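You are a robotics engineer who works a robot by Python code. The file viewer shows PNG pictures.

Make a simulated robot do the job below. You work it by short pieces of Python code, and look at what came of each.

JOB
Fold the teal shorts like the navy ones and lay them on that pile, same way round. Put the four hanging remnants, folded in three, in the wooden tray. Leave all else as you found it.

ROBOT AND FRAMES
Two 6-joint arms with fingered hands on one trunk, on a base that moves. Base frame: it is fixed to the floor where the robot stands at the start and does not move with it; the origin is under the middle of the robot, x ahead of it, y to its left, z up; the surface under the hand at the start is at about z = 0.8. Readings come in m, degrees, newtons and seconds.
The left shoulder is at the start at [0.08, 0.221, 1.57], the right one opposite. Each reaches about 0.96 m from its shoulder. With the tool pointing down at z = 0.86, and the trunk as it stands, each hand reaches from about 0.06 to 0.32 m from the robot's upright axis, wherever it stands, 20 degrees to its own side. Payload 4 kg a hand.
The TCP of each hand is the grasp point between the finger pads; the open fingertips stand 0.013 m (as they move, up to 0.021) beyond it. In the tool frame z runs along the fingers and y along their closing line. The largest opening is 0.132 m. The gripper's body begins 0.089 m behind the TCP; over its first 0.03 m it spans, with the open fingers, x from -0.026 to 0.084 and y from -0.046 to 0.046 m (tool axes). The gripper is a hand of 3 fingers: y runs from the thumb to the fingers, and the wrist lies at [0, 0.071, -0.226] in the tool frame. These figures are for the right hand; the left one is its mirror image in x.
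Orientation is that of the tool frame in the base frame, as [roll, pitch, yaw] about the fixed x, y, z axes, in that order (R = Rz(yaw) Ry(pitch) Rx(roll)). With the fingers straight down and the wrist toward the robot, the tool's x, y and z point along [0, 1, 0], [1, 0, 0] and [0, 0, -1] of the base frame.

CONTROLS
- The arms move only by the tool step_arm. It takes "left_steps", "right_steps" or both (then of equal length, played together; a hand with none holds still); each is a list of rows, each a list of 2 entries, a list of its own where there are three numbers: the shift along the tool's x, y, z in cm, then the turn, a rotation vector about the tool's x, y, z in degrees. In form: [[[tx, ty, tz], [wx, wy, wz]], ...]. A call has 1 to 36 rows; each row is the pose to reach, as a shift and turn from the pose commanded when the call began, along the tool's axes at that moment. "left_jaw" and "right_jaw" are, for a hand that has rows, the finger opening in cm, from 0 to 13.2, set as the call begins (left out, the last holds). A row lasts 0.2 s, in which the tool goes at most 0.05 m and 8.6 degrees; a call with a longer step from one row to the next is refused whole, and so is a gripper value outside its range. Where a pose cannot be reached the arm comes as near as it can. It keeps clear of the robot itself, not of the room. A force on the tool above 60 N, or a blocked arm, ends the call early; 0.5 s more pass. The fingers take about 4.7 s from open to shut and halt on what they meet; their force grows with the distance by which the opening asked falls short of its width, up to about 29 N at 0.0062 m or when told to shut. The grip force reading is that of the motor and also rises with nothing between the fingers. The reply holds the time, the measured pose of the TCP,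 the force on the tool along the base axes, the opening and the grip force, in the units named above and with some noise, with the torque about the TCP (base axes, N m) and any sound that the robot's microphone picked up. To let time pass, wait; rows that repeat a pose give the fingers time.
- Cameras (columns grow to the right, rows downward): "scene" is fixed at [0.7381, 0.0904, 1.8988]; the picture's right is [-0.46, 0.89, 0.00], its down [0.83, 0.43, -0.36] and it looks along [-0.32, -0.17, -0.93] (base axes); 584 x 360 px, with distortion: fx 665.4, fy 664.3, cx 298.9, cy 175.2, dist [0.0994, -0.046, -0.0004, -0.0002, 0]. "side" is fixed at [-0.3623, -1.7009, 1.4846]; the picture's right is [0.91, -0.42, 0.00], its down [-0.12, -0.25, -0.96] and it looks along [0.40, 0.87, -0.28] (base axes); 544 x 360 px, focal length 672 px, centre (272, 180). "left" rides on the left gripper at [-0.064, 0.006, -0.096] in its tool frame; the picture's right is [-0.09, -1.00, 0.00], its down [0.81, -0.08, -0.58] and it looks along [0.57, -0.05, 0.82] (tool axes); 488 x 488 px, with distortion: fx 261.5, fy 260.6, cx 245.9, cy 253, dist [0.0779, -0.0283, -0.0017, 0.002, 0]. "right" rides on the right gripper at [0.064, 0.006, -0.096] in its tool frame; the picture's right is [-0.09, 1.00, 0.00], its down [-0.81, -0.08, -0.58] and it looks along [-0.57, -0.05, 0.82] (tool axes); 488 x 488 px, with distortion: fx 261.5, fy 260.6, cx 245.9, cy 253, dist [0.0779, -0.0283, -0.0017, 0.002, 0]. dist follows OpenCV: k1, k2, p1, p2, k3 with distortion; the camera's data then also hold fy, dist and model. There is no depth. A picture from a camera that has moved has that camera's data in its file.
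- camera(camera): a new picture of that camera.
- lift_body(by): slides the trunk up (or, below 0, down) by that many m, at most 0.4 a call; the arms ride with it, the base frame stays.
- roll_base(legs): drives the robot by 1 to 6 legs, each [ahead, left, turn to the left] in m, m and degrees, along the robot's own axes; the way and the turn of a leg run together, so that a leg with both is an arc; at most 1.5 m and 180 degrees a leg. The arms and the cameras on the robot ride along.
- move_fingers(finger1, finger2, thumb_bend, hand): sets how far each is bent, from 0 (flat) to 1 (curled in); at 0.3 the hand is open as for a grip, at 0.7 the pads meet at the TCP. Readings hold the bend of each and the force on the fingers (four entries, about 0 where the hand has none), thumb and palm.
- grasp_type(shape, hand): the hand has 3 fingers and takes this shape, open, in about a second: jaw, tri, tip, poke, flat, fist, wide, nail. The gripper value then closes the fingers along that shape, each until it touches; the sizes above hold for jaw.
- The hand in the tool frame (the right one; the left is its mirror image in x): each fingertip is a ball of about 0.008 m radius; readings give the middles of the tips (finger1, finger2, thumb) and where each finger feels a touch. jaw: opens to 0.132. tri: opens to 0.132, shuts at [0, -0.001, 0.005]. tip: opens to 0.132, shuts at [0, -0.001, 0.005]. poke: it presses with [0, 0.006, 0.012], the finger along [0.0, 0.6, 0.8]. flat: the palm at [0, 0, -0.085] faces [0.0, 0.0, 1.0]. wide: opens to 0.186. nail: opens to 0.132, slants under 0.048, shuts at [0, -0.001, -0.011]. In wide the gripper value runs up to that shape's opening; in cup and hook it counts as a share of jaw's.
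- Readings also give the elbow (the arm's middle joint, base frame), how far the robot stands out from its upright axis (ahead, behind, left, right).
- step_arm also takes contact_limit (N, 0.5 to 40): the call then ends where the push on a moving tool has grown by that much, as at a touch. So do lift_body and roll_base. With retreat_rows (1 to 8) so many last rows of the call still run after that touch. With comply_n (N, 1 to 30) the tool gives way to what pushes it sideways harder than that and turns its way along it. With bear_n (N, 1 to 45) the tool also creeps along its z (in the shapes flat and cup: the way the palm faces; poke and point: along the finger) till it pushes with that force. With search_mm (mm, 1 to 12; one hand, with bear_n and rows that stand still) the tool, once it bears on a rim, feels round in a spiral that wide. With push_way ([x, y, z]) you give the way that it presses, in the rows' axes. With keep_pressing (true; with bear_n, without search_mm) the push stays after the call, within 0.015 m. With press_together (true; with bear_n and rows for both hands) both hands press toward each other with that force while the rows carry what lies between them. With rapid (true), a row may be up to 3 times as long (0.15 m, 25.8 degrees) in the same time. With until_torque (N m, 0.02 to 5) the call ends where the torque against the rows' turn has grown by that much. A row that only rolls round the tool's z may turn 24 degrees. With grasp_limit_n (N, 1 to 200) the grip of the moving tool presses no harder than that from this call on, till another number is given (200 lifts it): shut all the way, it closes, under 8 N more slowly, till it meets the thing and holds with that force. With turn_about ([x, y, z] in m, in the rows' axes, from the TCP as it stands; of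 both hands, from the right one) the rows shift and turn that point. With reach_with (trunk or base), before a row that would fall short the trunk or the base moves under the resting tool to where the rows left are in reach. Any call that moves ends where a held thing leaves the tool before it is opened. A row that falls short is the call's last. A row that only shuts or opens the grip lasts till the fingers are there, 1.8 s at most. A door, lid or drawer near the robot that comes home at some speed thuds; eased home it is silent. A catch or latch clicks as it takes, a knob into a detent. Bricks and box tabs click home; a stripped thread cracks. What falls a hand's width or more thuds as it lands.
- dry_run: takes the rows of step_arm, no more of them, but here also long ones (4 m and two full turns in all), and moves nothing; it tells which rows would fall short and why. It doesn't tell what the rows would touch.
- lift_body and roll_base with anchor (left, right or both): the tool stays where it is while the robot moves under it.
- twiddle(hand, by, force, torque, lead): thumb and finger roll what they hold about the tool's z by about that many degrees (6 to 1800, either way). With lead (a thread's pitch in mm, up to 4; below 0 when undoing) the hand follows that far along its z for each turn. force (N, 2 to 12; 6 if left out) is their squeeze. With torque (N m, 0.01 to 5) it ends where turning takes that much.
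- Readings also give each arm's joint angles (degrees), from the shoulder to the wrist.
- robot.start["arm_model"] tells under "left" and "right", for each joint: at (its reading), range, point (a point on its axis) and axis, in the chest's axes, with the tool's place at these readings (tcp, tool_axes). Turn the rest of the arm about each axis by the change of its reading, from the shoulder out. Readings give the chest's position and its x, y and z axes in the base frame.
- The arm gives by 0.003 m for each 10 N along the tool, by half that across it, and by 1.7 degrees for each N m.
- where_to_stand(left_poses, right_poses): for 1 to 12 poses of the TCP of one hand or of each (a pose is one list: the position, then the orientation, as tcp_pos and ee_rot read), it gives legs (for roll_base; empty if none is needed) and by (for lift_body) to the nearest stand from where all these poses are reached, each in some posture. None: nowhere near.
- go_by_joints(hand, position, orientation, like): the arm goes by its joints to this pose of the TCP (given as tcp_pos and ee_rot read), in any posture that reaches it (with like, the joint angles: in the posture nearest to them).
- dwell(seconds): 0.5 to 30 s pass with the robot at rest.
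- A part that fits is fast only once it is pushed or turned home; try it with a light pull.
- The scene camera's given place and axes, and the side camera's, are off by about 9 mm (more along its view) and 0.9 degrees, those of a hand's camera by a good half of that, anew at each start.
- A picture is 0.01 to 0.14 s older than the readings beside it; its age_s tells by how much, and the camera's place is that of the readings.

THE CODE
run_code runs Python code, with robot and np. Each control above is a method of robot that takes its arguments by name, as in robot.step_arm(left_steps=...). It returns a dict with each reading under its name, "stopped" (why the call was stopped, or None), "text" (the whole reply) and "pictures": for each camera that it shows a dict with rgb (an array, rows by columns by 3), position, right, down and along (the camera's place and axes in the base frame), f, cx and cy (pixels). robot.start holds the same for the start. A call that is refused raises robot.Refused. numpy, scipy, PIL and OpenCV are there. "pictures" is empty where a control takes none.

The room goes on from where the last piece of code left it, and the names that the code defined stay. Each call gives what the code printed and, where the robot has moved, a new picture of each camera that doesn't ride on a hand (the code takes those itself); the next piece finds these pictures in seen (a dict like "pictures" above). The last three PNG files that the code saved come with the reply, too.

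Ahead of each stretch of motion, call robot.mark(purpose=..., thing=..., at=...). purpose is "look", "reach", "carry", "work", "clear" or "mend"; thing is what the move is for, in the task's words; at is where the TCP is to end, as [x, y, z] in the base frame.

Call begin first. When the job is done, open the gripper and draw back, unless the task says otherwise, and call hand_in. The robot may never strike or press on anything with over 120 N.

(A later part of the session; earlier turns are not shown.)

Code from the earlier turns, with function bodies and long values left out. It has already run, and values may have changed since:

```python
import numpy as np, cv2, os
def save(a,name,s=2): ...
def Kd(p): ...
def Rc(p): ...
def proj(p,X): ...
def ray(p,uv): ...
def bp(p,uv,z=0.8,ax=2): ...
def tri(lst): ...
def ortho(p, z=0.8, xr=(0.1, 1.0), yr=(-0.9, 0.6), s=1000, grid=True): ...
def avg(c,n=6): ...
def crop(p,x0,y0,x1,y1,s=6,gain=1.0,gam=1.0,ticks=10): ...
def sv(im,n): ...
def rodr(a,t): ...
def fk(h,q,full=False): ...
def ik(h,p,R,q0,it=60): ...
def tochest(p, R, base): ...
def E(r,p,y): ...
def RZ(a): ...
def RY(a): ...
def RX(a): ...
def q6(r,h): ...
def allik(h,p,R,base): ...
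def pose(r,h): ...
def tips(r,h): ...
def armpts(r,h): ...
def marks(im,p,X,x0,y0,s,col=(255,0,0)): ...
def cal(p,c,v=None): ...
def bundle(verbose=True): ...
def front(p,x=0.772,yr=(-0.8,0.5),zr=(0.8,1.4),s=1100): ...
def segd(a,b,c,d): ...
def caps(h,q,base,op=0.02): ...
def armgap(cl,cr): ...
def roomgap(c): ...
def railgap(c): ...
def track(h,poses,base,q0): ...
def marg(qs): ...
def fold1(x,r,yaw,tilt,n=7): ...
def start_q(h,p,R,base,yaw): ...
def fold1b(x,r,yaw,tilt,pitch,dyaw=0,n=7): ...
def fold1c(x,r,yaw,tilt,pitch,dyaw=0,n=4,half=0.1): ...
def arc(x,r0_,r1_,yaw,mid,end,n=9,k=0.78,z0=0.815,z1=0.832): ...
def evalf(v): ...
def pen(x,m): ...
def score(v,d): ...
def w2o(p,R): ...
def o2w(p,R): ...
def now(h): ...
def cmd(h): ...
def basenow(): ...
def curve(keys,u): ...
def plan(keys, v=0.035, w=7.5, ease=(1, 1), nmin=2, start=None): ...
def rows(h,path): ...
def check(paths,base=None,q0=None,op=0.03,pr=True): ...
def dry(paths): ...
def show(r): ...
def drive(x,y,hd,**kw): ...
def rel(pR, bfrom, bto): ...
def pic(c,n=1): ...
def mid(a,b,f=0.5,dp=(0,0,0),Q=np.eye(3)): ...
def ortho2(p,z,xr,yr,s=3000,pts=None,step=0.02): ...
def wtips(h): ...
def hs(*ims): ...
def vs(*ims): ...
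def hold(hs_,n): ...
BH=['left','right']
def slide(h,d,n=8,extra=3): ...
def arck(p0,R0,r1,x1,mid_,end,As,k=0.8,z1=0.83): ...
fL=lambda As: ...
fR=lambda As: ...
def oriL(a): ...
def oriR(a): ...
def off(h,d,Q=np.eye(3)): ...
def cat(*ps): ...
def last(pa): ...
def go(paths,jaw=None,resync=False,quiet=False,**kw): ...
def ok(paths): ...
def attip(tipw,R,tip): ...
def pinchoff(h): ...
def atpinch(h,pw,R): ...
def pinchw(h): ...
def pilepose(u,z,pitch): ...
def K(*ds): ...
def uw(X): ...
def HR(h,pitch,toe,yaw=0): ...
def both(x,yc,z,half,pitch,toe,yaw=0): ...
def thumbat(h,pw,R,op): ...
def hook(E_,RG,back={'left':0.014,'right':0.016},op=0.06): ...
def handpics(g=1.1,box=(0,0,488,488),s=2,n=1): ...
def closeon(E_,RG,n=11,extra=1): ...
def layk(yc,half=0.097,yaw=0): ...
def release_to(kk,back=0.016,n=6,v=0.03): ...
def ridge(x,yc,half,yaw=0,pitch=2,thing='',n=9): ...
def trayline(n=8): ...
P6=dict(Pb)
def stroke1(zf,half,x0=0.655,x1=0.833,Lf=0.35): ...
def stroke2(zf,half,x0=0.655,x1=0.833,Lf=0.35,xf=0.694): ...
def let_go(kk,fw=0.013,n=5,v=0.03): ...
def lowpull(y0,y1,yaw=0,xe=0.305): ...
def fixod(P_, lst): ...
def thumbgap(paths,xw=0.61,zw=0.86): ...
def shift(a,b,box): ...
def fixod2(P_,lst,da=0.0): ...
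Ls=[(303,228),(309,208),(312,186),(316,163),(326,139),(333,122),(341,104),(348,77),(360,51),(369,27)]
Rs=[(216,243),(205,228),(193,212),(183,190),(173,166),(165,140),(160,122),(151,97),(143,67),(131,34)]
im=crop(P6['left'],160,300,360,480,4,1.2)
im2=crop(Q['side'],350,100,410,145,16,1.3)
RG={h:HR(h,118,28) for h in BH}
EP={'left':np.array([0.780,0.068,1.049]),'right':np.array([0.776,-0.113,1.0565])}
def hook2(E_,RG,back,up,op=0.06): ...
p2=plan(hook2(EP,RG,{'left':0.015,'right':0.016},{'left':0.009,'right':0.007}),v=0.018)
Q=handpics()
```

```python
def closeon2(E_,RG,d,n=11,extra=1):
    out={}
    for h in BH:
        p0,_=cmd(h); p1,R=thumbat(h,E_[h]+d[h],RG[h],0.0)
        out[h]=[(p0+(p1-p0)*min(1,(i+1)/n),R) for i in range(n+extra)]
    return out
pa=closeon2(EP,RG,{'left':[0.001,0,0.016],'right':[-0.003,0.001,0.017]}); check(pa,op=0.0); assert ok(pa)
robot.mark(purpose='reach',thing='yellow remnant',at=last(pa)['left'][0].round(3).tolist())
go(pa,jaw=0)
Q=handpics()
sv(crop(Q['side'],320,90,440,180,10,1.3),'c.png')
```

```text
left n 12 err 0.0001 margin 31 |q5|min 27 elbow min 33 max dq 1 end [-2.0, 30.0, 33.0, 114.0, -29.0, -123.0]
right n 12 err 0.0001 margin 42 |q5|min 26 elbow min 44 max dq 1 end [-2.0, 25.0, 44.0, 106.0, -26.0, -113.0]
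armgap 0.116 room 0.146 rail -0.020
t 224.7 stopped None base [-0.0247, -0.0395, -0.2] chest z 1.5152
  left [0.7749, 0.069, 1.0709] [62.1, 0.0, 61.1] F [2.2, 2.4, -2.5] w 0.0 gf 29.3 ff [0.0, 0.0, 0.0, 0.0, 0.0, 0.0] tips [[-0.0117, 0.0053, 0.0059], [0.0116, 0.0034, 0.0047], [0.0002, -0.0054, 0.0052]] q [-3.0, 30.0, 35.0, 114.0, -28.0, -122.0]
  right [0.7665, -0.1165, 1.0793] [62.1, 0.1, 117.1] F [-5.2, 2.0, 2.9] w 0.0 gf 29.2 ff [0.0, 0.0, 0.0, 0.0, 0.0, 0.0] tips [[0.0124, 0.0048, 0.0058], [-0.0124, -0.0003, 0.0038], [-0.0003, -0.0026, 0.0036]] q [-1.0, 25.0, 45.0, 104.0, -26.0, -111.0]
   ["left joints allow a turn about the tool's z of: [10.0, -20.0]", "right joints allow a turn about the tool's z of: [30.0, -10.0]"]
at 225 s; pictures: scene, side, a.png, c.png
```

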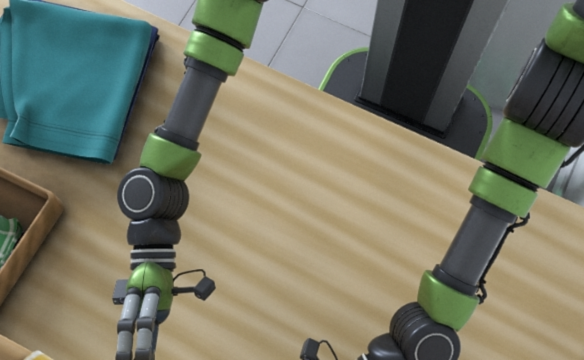

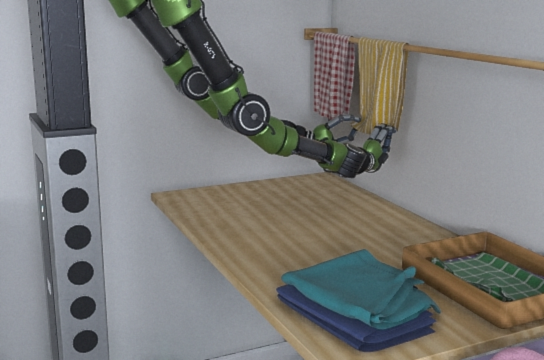

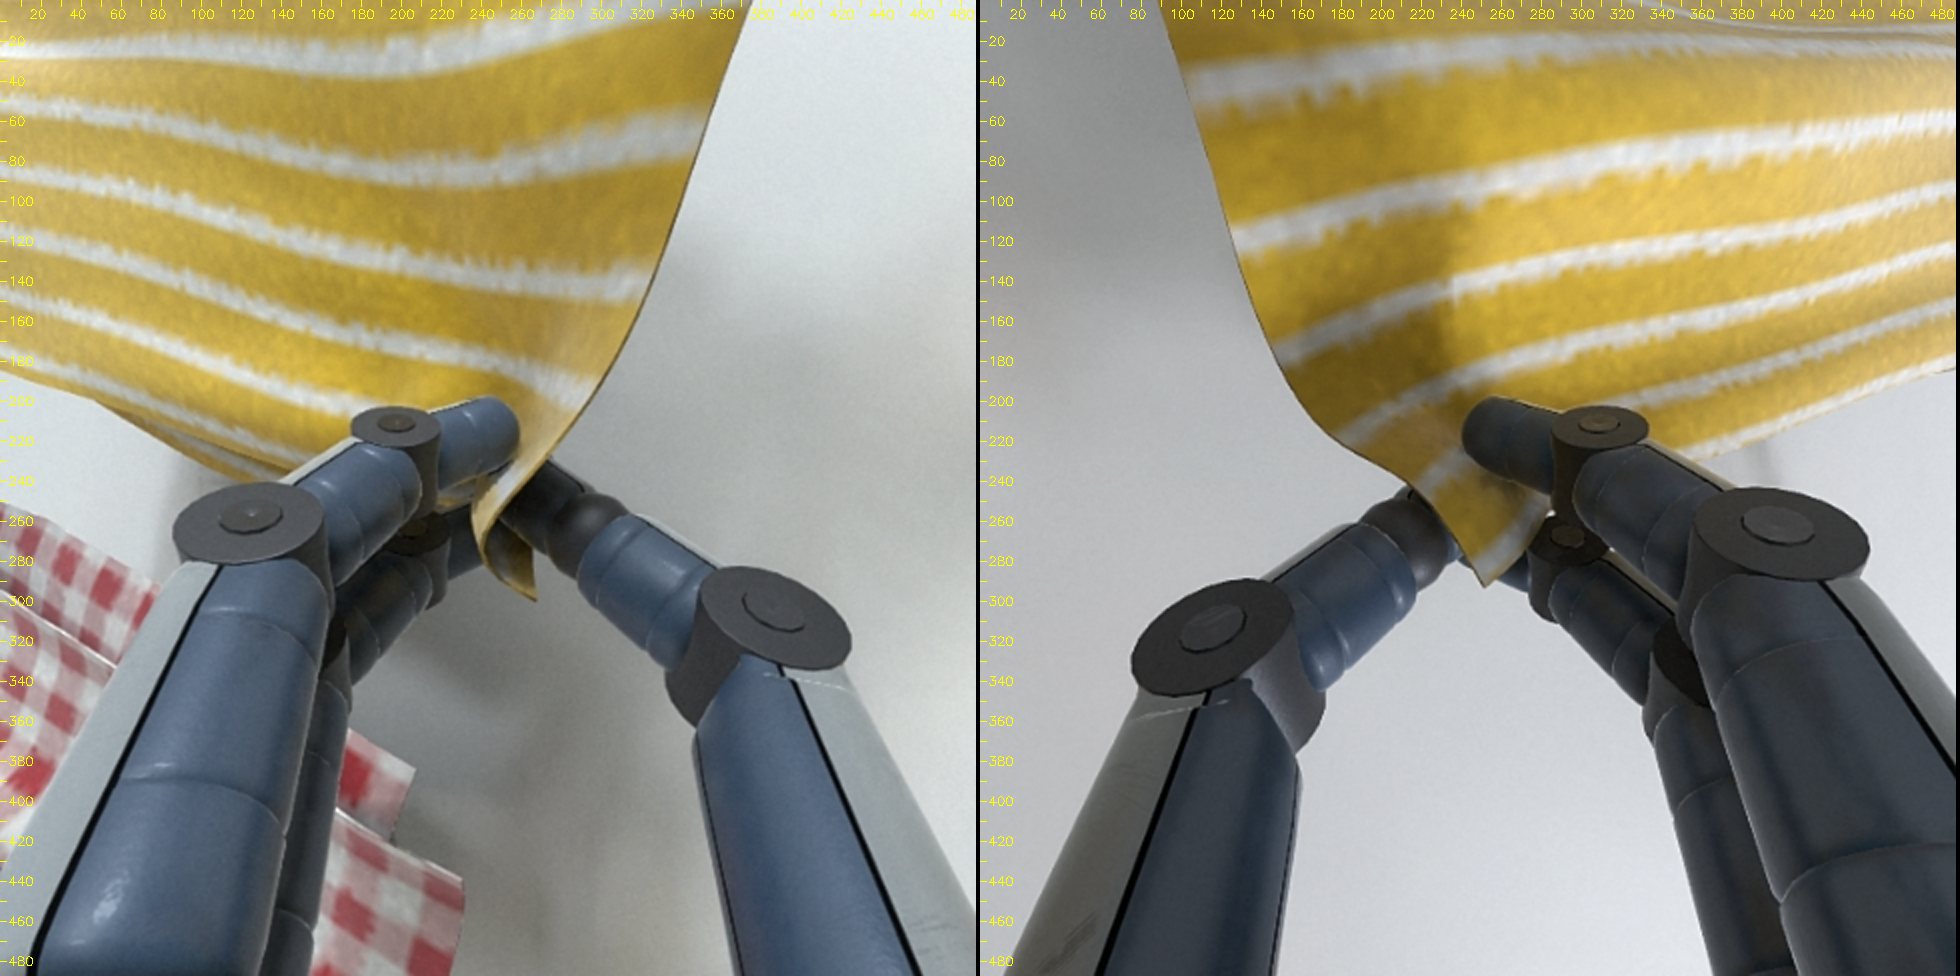

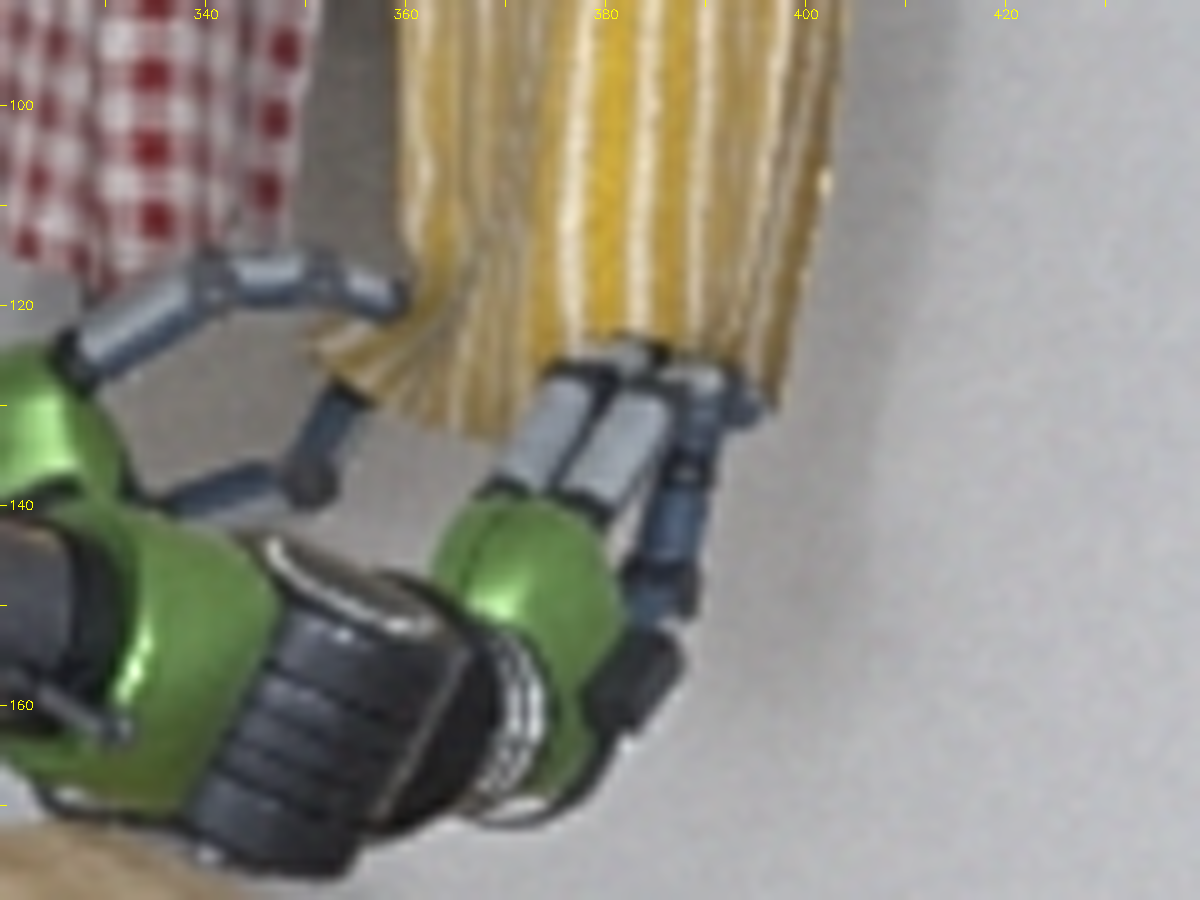

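```python
p3=plan(lowpull(-0.024,-0.04,1,xe=0.325),v=0.028); check(p3,op=0.0); assert ok(p3)
robot.mark(purpose='carry',thing='yellow remnant',at=last(p3)['left'][0].round(3).tolist())
go(p3)
Q=handpics()
sv(ortho2(Q['scene'],0.802,(0.26,0.80),(-0.22,0.14),2200,step=0.02),'b.png')
sv(crop(Q['side'],180,140,420,270,6,1.2),'c.png')
```

```text
left n 21 err 0.0002 margin 37 |q5|min 24 elbow min 41 max dq 21 end [-39.0, -25.0, 103.0, -3.0, -72.0, 33.0]
right n 21 err 0.0001 margin 36 |q5|min 23 elbow min 48 max dq 19 end [-31.0, -28.0, 104.0, -2.0, -71.0, 23.0]
armgap 0.032 room 0.074 rail -0.020
t 230.9 stopped None base [-0.0247, -0.0395, -0.2] chest z 1.5152
  left [0.3238, 0.0546, 0.8396] [134.0, -0.1, 82.2] F [2.9, 1.4, 0.8] w 0.0 gf 28.8 ff [0.1, 0.1, 0.0, 0.0, 0.0, 0.0] tips [[-0.012, 0.0054, 0.007], [0.0116, 0.0017, 0.0046], [0.0002, -0.0041, 0.0045]] q [-40.0, -24.0, 102.0, -4.0, -72.0, 34.0]
  right [0.3274, -0.1378, 0.8394] [133.8, 0.0, 98.1] F [-2.9, -0.3, 2.0] w 0.0 gf 29.1 ff [0.0, 0.0, 0.0, 0.0, 0.0, 0.0] tips [[0.0121, 0.0057, 0.0063], [-0.0125, -0.0024, 0.0024], [0.0007, -0.0001, 0.0023]] q [-29.0, -28.0, 104.0, -2.0, -70.0, 21.0]
   ["left joints allow a turn about the tool's z of: [220.0, -100.0]", "right joints allow a turn about the tool's z of: [130.0, -200.0]"]
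at 231 s; pictures: scene, side, a.png, b.png, c.png
```

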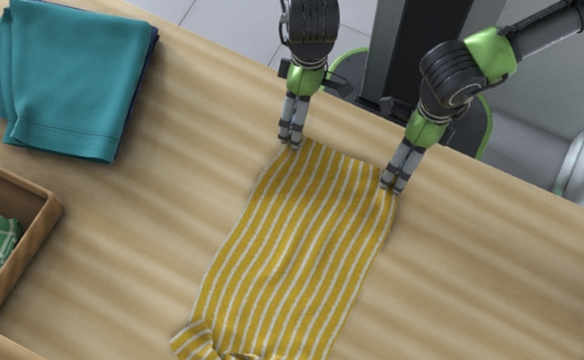

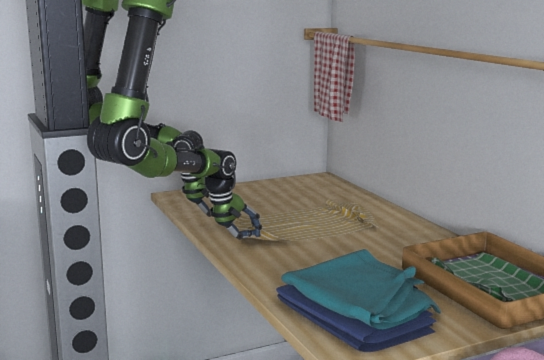

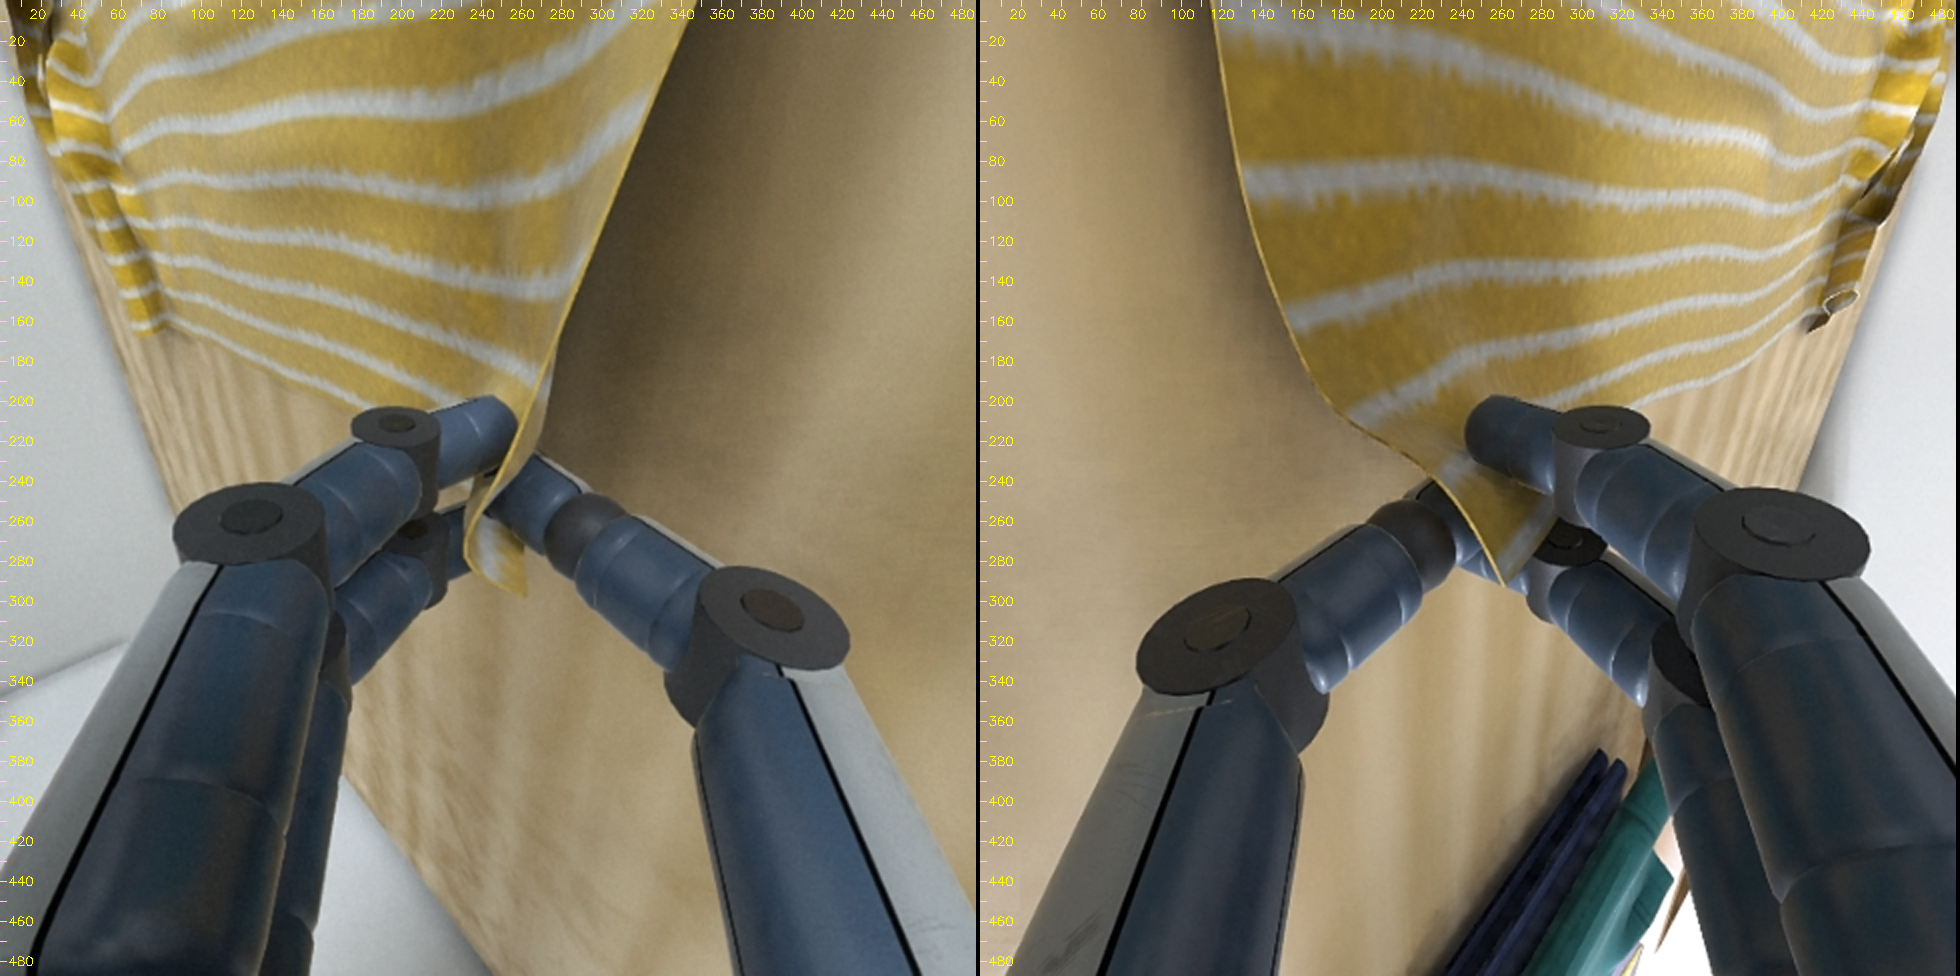

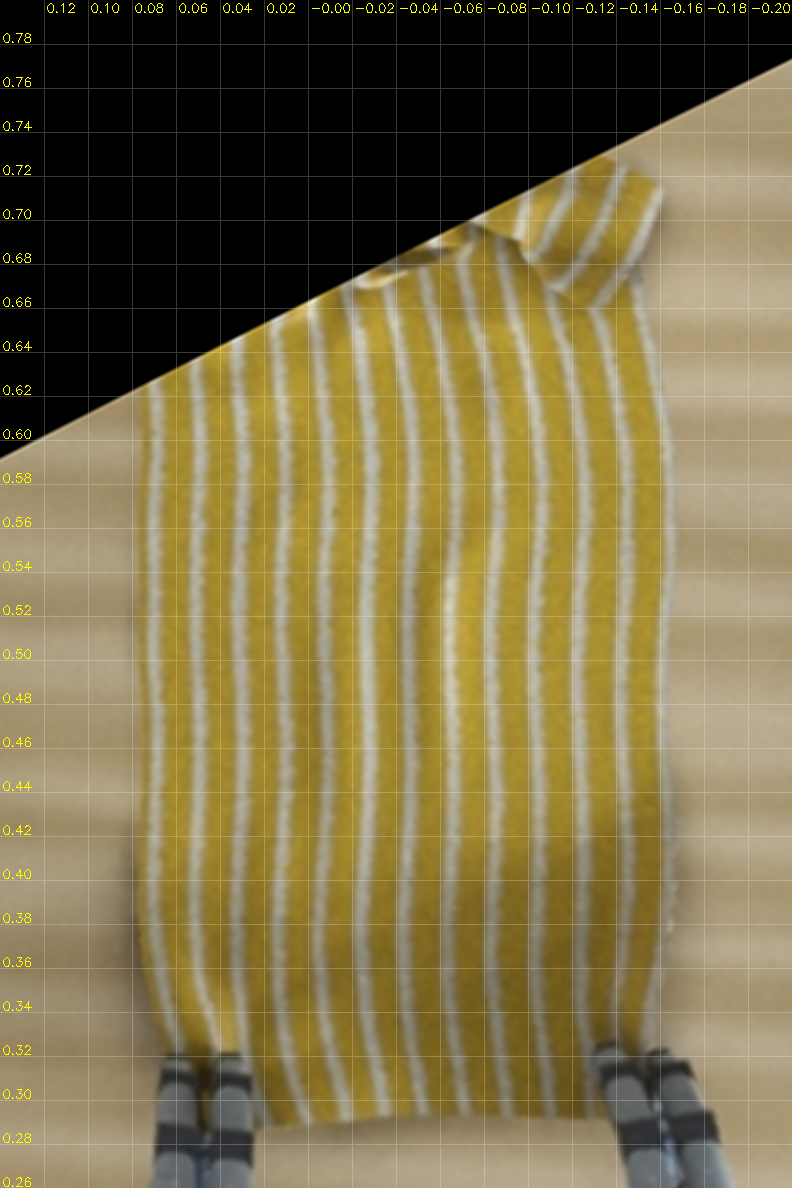

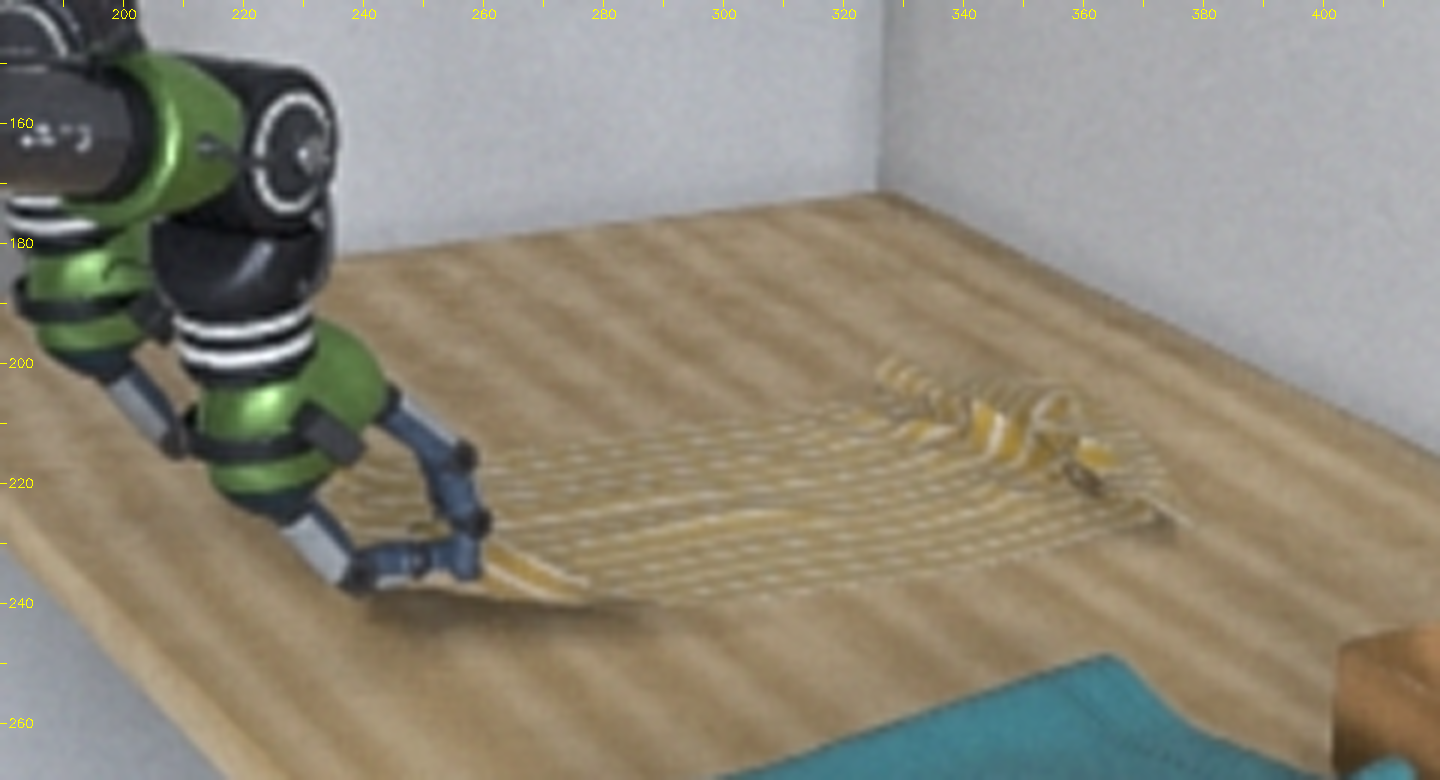

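```python
xr,yr,yw=0.47,-0.042,0
pa=release_to([both(0.392,yr,0.878,.098,28,4,0.5),both(xr-0.002,yr,0.848,.099,12,0,yw)])
check(pa,op=0.04); assert ok(pa)
robot.mark(purpose='reach',thing='yellow remnant',at=last(pa)['left'][0].round(3).tolist())
go(pa,jaw=4)
Q=handpics()
sv(ortho2(Q['scene'],0.802,(0.24,0.62),(-0.22,0.14),2600,step=0.02),'b.png')
sv(hs(*[ortho2(Q[h],0.802,(0.26,0.58),(-0.21,0.13),2600,pts=wtips(h)) for h in BH]),'c.png')
```

```text
left n 14 err 0.0001 margin 4 |q5|min 72 elbow min 71 max dq 10 end [-18.0, 13.0, 71.0, 9.0, -110.0, 19.0]
right n 14 err 0.0001 margin 3 |q5|min 71 elbow min 74 max dq 10 end [-13.0, 10.0, 74.0, 7.0, -112.0, 15.0]
armgap 0.016 room 0.075 rail 0.214
t 234.3 stopped None base [-0.0247, -0.0394, -0.2] chest z 1.5152
  left [0.4691, 0.0553, 0.8476] [167.9, -0.1, 89.0] F [0.6, -0.1, 0.1] w 0.0414 gf 0.0 ff [0.0, 0.0, 0.0, 0.1, 0.2, 0.0] tips [[-0.0121, 0.0281, 0.005], [0.0116, 0.0284, 0.0051], [-0.0001, -0.0289, 0.0039]] q [-19.0, 13.0, 71.0, 9.0, -110.0, 19.0]
  right [0.4691, -0.1421, 0.8472] [167.8, -0.1, 89.3] F [-0.8, -0.4, 0.9] w 0.0407 gf 0.0 ff [0.0, 0.1, 0.1, 0.1, 0.0, 0.1] tips [[0.012, 0.0281, 0.0051], [-0.0114, 0.0281, 0.0046], [-0.0004, -0.0286, 0.0035]] q [-12.0, 10.0, 74.0, 6.0, -112.0, 14.0]
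   ["left joints allow a turn about the tool's z of: [190.0, -150.0]", "right joints allow a turn about the tool's z of: [160.0, -190.0]"]
at 234 s; pictures: scene, side, a.png, b.png, c.png
```

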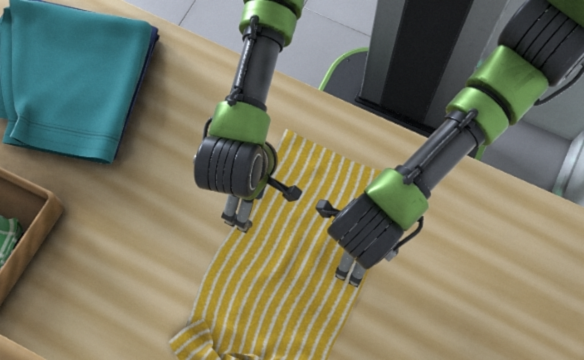

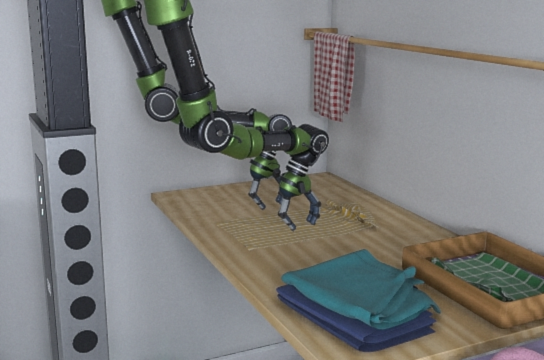

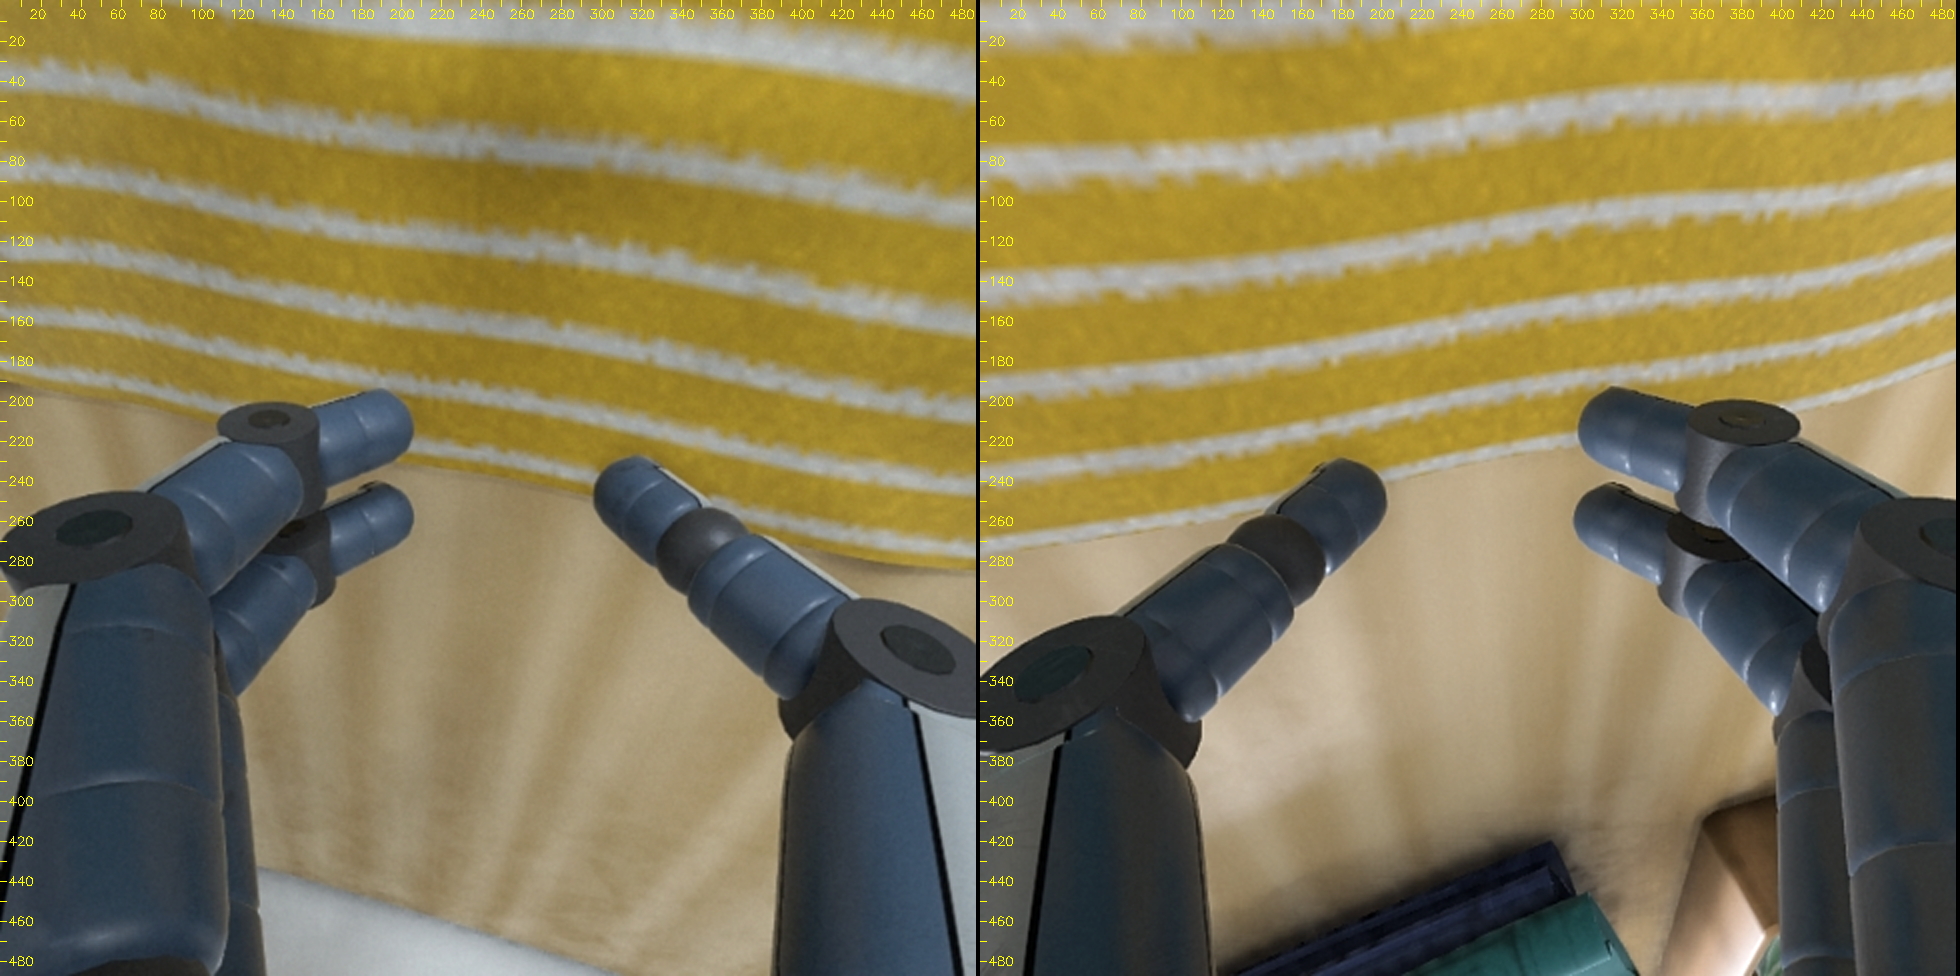

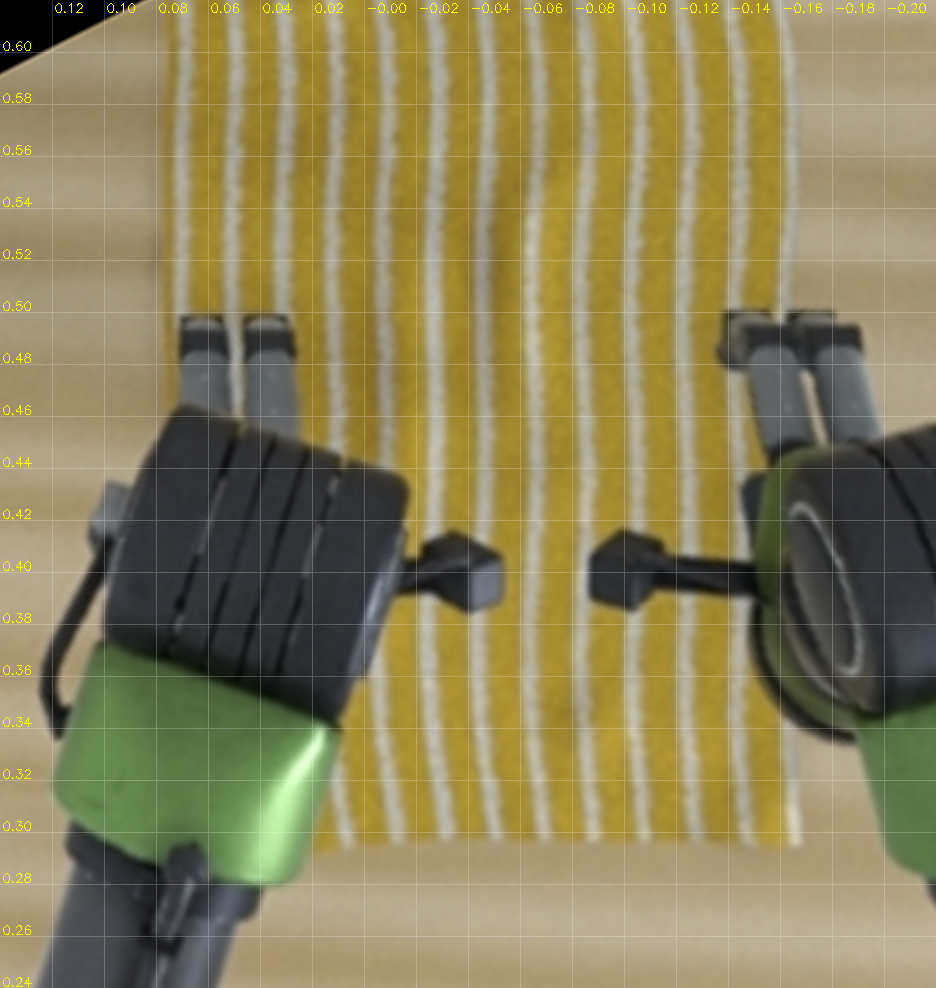

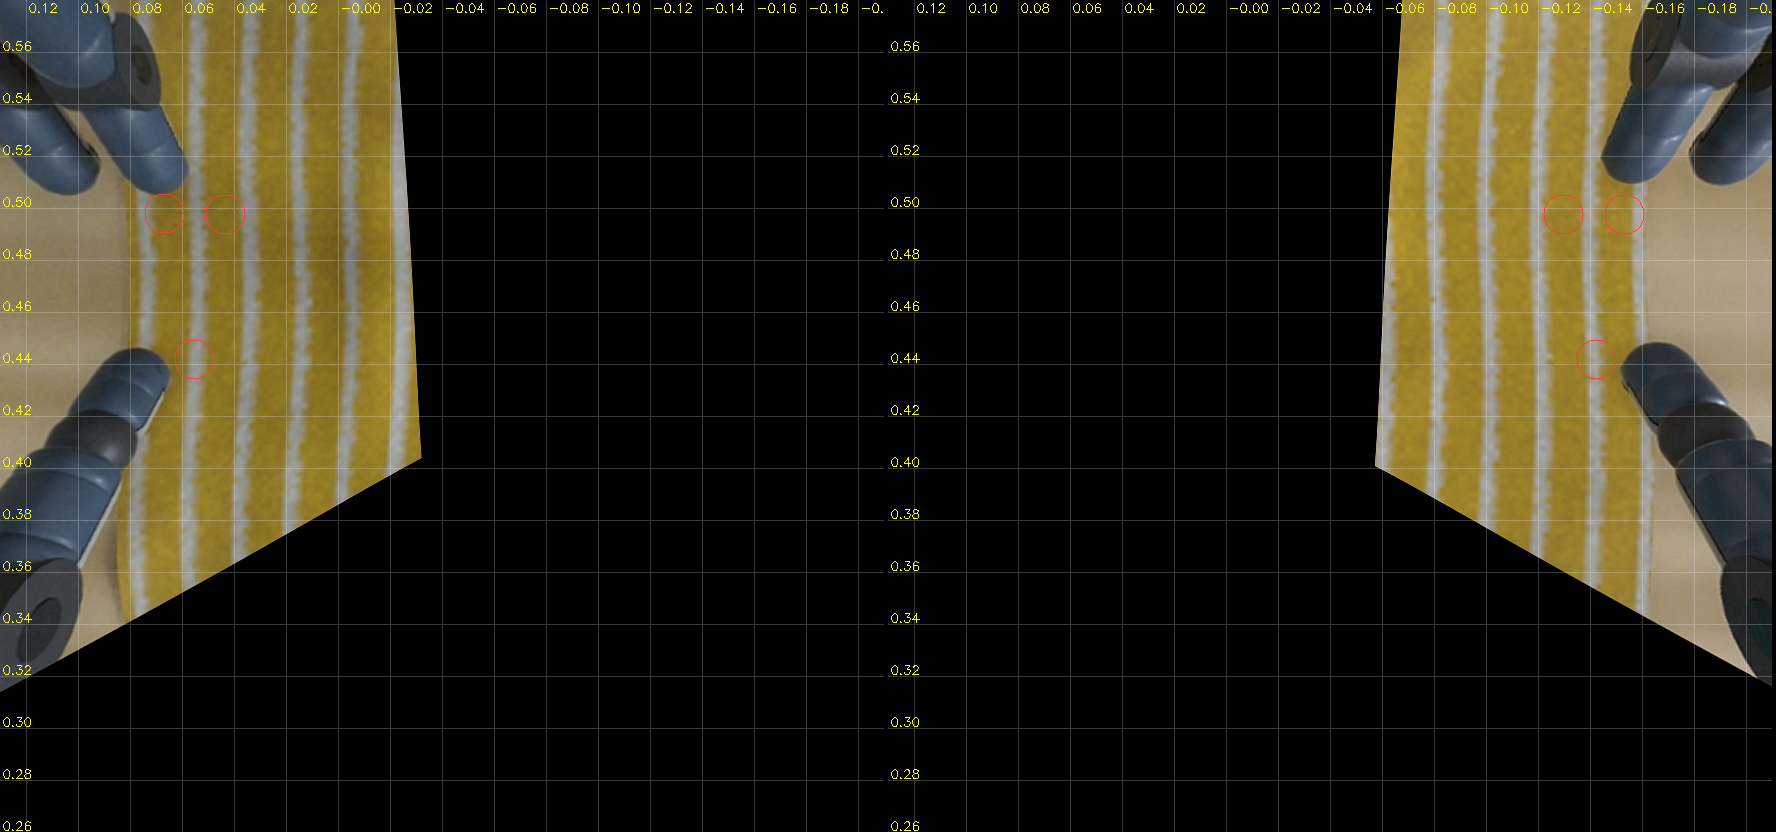

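```python
robot.mark(purpose='reach',thing='yellow remnant',at=[0.472,0.059,0.815])
ridge(0.4715,-0.0395,0.099,yaw=0.3)
Q=handpics()
sv(ortho2(Q['scene'],0.802,(0.24,0.74),(-0.22,0.14),2000,step=0.02),'b.png')
```

```text
left n 4 err 0.0000 margin 5 |q5|min 109 elbow min 49 max dq 8 end [-16.0, 23.0, 49.0, 10.0, -109.0, 16.0]
right n 4 err 0.0000 margin 3 |q5|min 110 elbow min 52 max dq 8 end [-12.0, 21.0, 52.0, 8.0, -110.0, 13.0]
armgap 0.016 room 0.084 rail 0.170
t 237.3 stopped None base [-0.0247, -0.0395, -0.2] chest z 1.5152
  left [0.4727, 0.0581, 0.8153] [178.3, -0.2, 89.3] F [0.3, -0.2, 6.2] w 0.0405 gf 0.1 ff [0.0, 0.0, 0.1, 0.0, 6.0, 0.0] tips [[-0.0121, 0.0281, 0.005], [0.0116, 0.0284, 0.0051], [-0.0001, -0.0289, 0.0039]] q [-17.0, 24.0, 47.0, 10.0, -108.0, 17.0]
  right [0.4741, -0.1398, 0.8154] [178.3, -0.1, 89.4] F [-1.1, -0.6, 7.6] w 0.0405 gf 0.1 ff [0.1, 0.0, 0.0, 0.0, 4.9, 0.0] tips [[0.012, 0.0281, 0.0051], [-0.0114, 0.0281, 0.0046], [-0.0004, -0.0286, 0.0035]] q [-12.0, 22.0, 52.0, 8.0, -110.0, 12.0]
   ['left_mean force: [-0.05, 0.71, 6.23]', 'left_touch: [-, -, [-0.0016, -0.0309, 0.0137]]', 'right_mean force: [-0.65, -0.67, 5.72]', 'right_touch: [-, -, [-0.0014, -0.0316, 0.0149]]', "left joints allow a turn about the tool's z of: [190.0, -150.0]", "right joints allow a turn about the tool's z of: [160.0, -190.0]"]
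t 241.6 stopped None base [-0.0247, -0.0394, -0.2] chest z 1.5152
  left [0.4735, 0.0578, 0.8125] [177.8, -0.2, 89.3] F [-0.1, 0.8, 6.9] w 0.0 gf 29.4 ff [0.1, 0.0, 0.0, 0.0, 0.0, 0.1] tips [[-0.012, -0.0036, 0.0037], [0.0122, -0.001, 0.003], [0.0003, 0.0009, 0.0016]] q [-17.0, 24.0, 46.0, 10.0, -107.0, 17.0]
  right [0.4739, -0.1397, 0.8157] [177.9, -0.1, 89.3] F [-0.3, -0.6, 6.9] w 0.0 gf 28.9 ff [0.1, 0.0, 0.1, 0.1, 0.0, 0.0] tips [[0.0118, 0.0038, 0.0051], [-0.0117, 0.0003, 0.0048], [0.0008, -0.0073, 0.0041]] q [-12.0, 21.0, 52.0, 8.0, -110.0, 12.0]
   ['left_mean force: [0.07, 0.61, 4.9]', 'right_mean force: [-0.26, -0.61, 6.88]', "left joints allow a turn about the tool's z of: [190.0, -150.0]", "right joints allow a turn about the tool's z of: [160.0, -190.0]"]
at 242 s; pictures: scene, side, a.png, b.png
```

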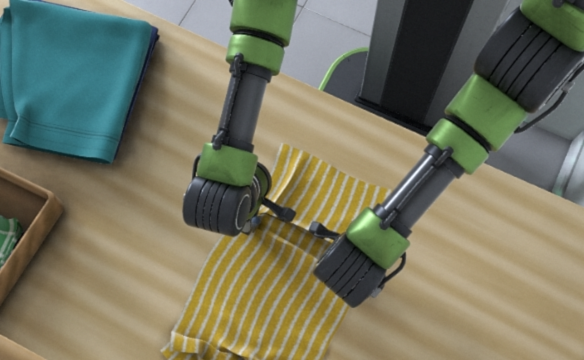

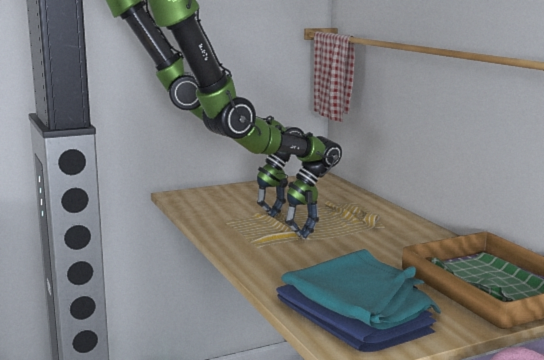

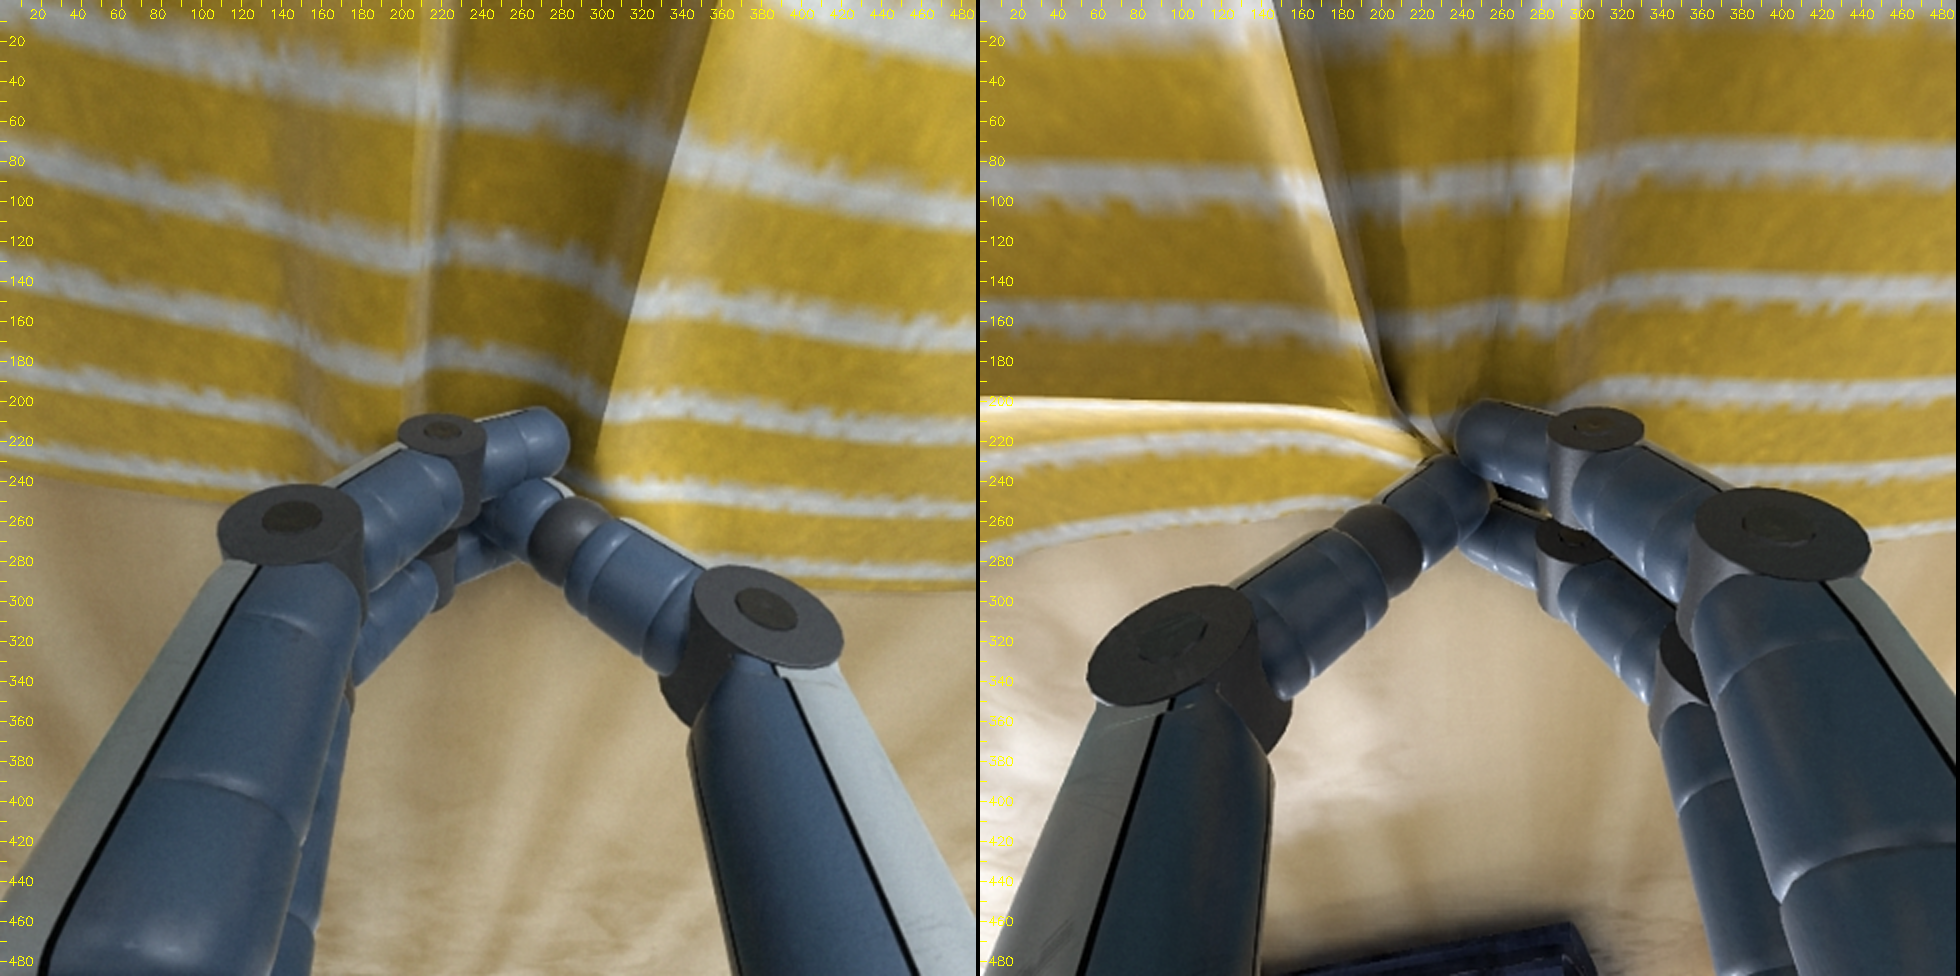

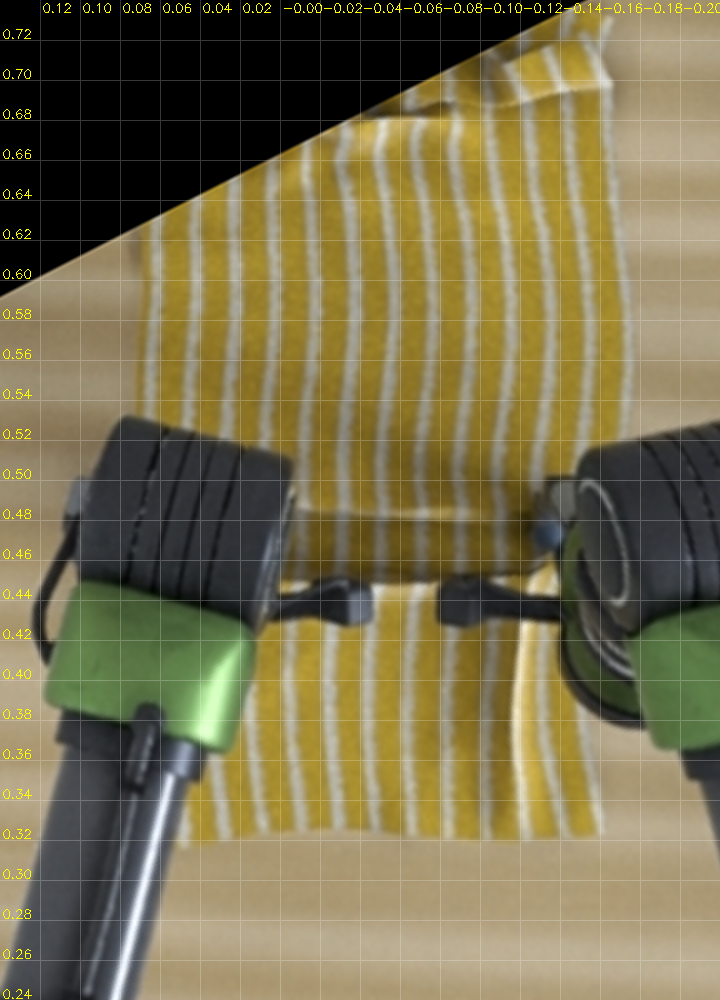

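```python
hf=0.099
pa=plan(K(both(0.475,-0.0395,0.845,hf,12,0,0.3)),v=0.012)
check(pa,op=0.0); assert ok(pa)
robot.mark(purpose='carry',thing='yellow remnant',at=last(pa)['left'][0].round(3).tolist())
go(pa)
Q=handpics()
sv(crop(Q['side'],210,170,400,260,9,1.2),'c.png')
```

```text
left n 5 err 0.0001 margin 5 |q5|min 108 elbow min 50 max dq 7 end [-18.0, 14.0, 69.0, 9.0, -110.0, 18.0]
right n 5 err 0.0001 margin 4 |q5|min 110 elbow min 54 max dq 6 end [-13.0, 12.0, 71.0, 7.0, -111.0, 15.0]
armgap 0.016 room 0.084 rail 0.173
t 243.4 stopped None base [-0.0247, -0.0394, -0.2] chest z 1.5152
  left [0.474, 0.0598, 0.8422] [168.1, -0.1, 89.3] F [1.0, 0.0, 0.4] w 0.0 gf 28.9 ff [0.0, 0.0, 0.0, 0.0, 0.1, 0.0] tips [[-0.012, -0.0036, 0.0037], [0.0122, -0.001, 0.003], [0.0003, 0.0009, 0.0016]] q [-18.0, 14.0, 68.0, 9.0, -109.0, 19.0]
  right [0.4746, -0.1382, 0.8422] [168.1, 0.1, 89.6] F [-0.9, -0.8, 0.3] w 0.0 gf 28.8 ff [0.0, 0.0, 0.1, 0.0, 0.0, 0.0] tips [[0.0118, 0.0038, 0.0051], [-0.0117, 0.0007, 0.0045], [0.0008, -0.0073, 0.0041]] q [-13.0, 12.0, 72.0, 6.0, -111.0, 14.0]
   ["left joints allow a turn about the tool's z of: [190.0, -150.0]", "right joints allow a turn about the tool's z of: [160.0, -190.0]"]
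at 243 s; pictures: scene, side, a.png, c.png
```

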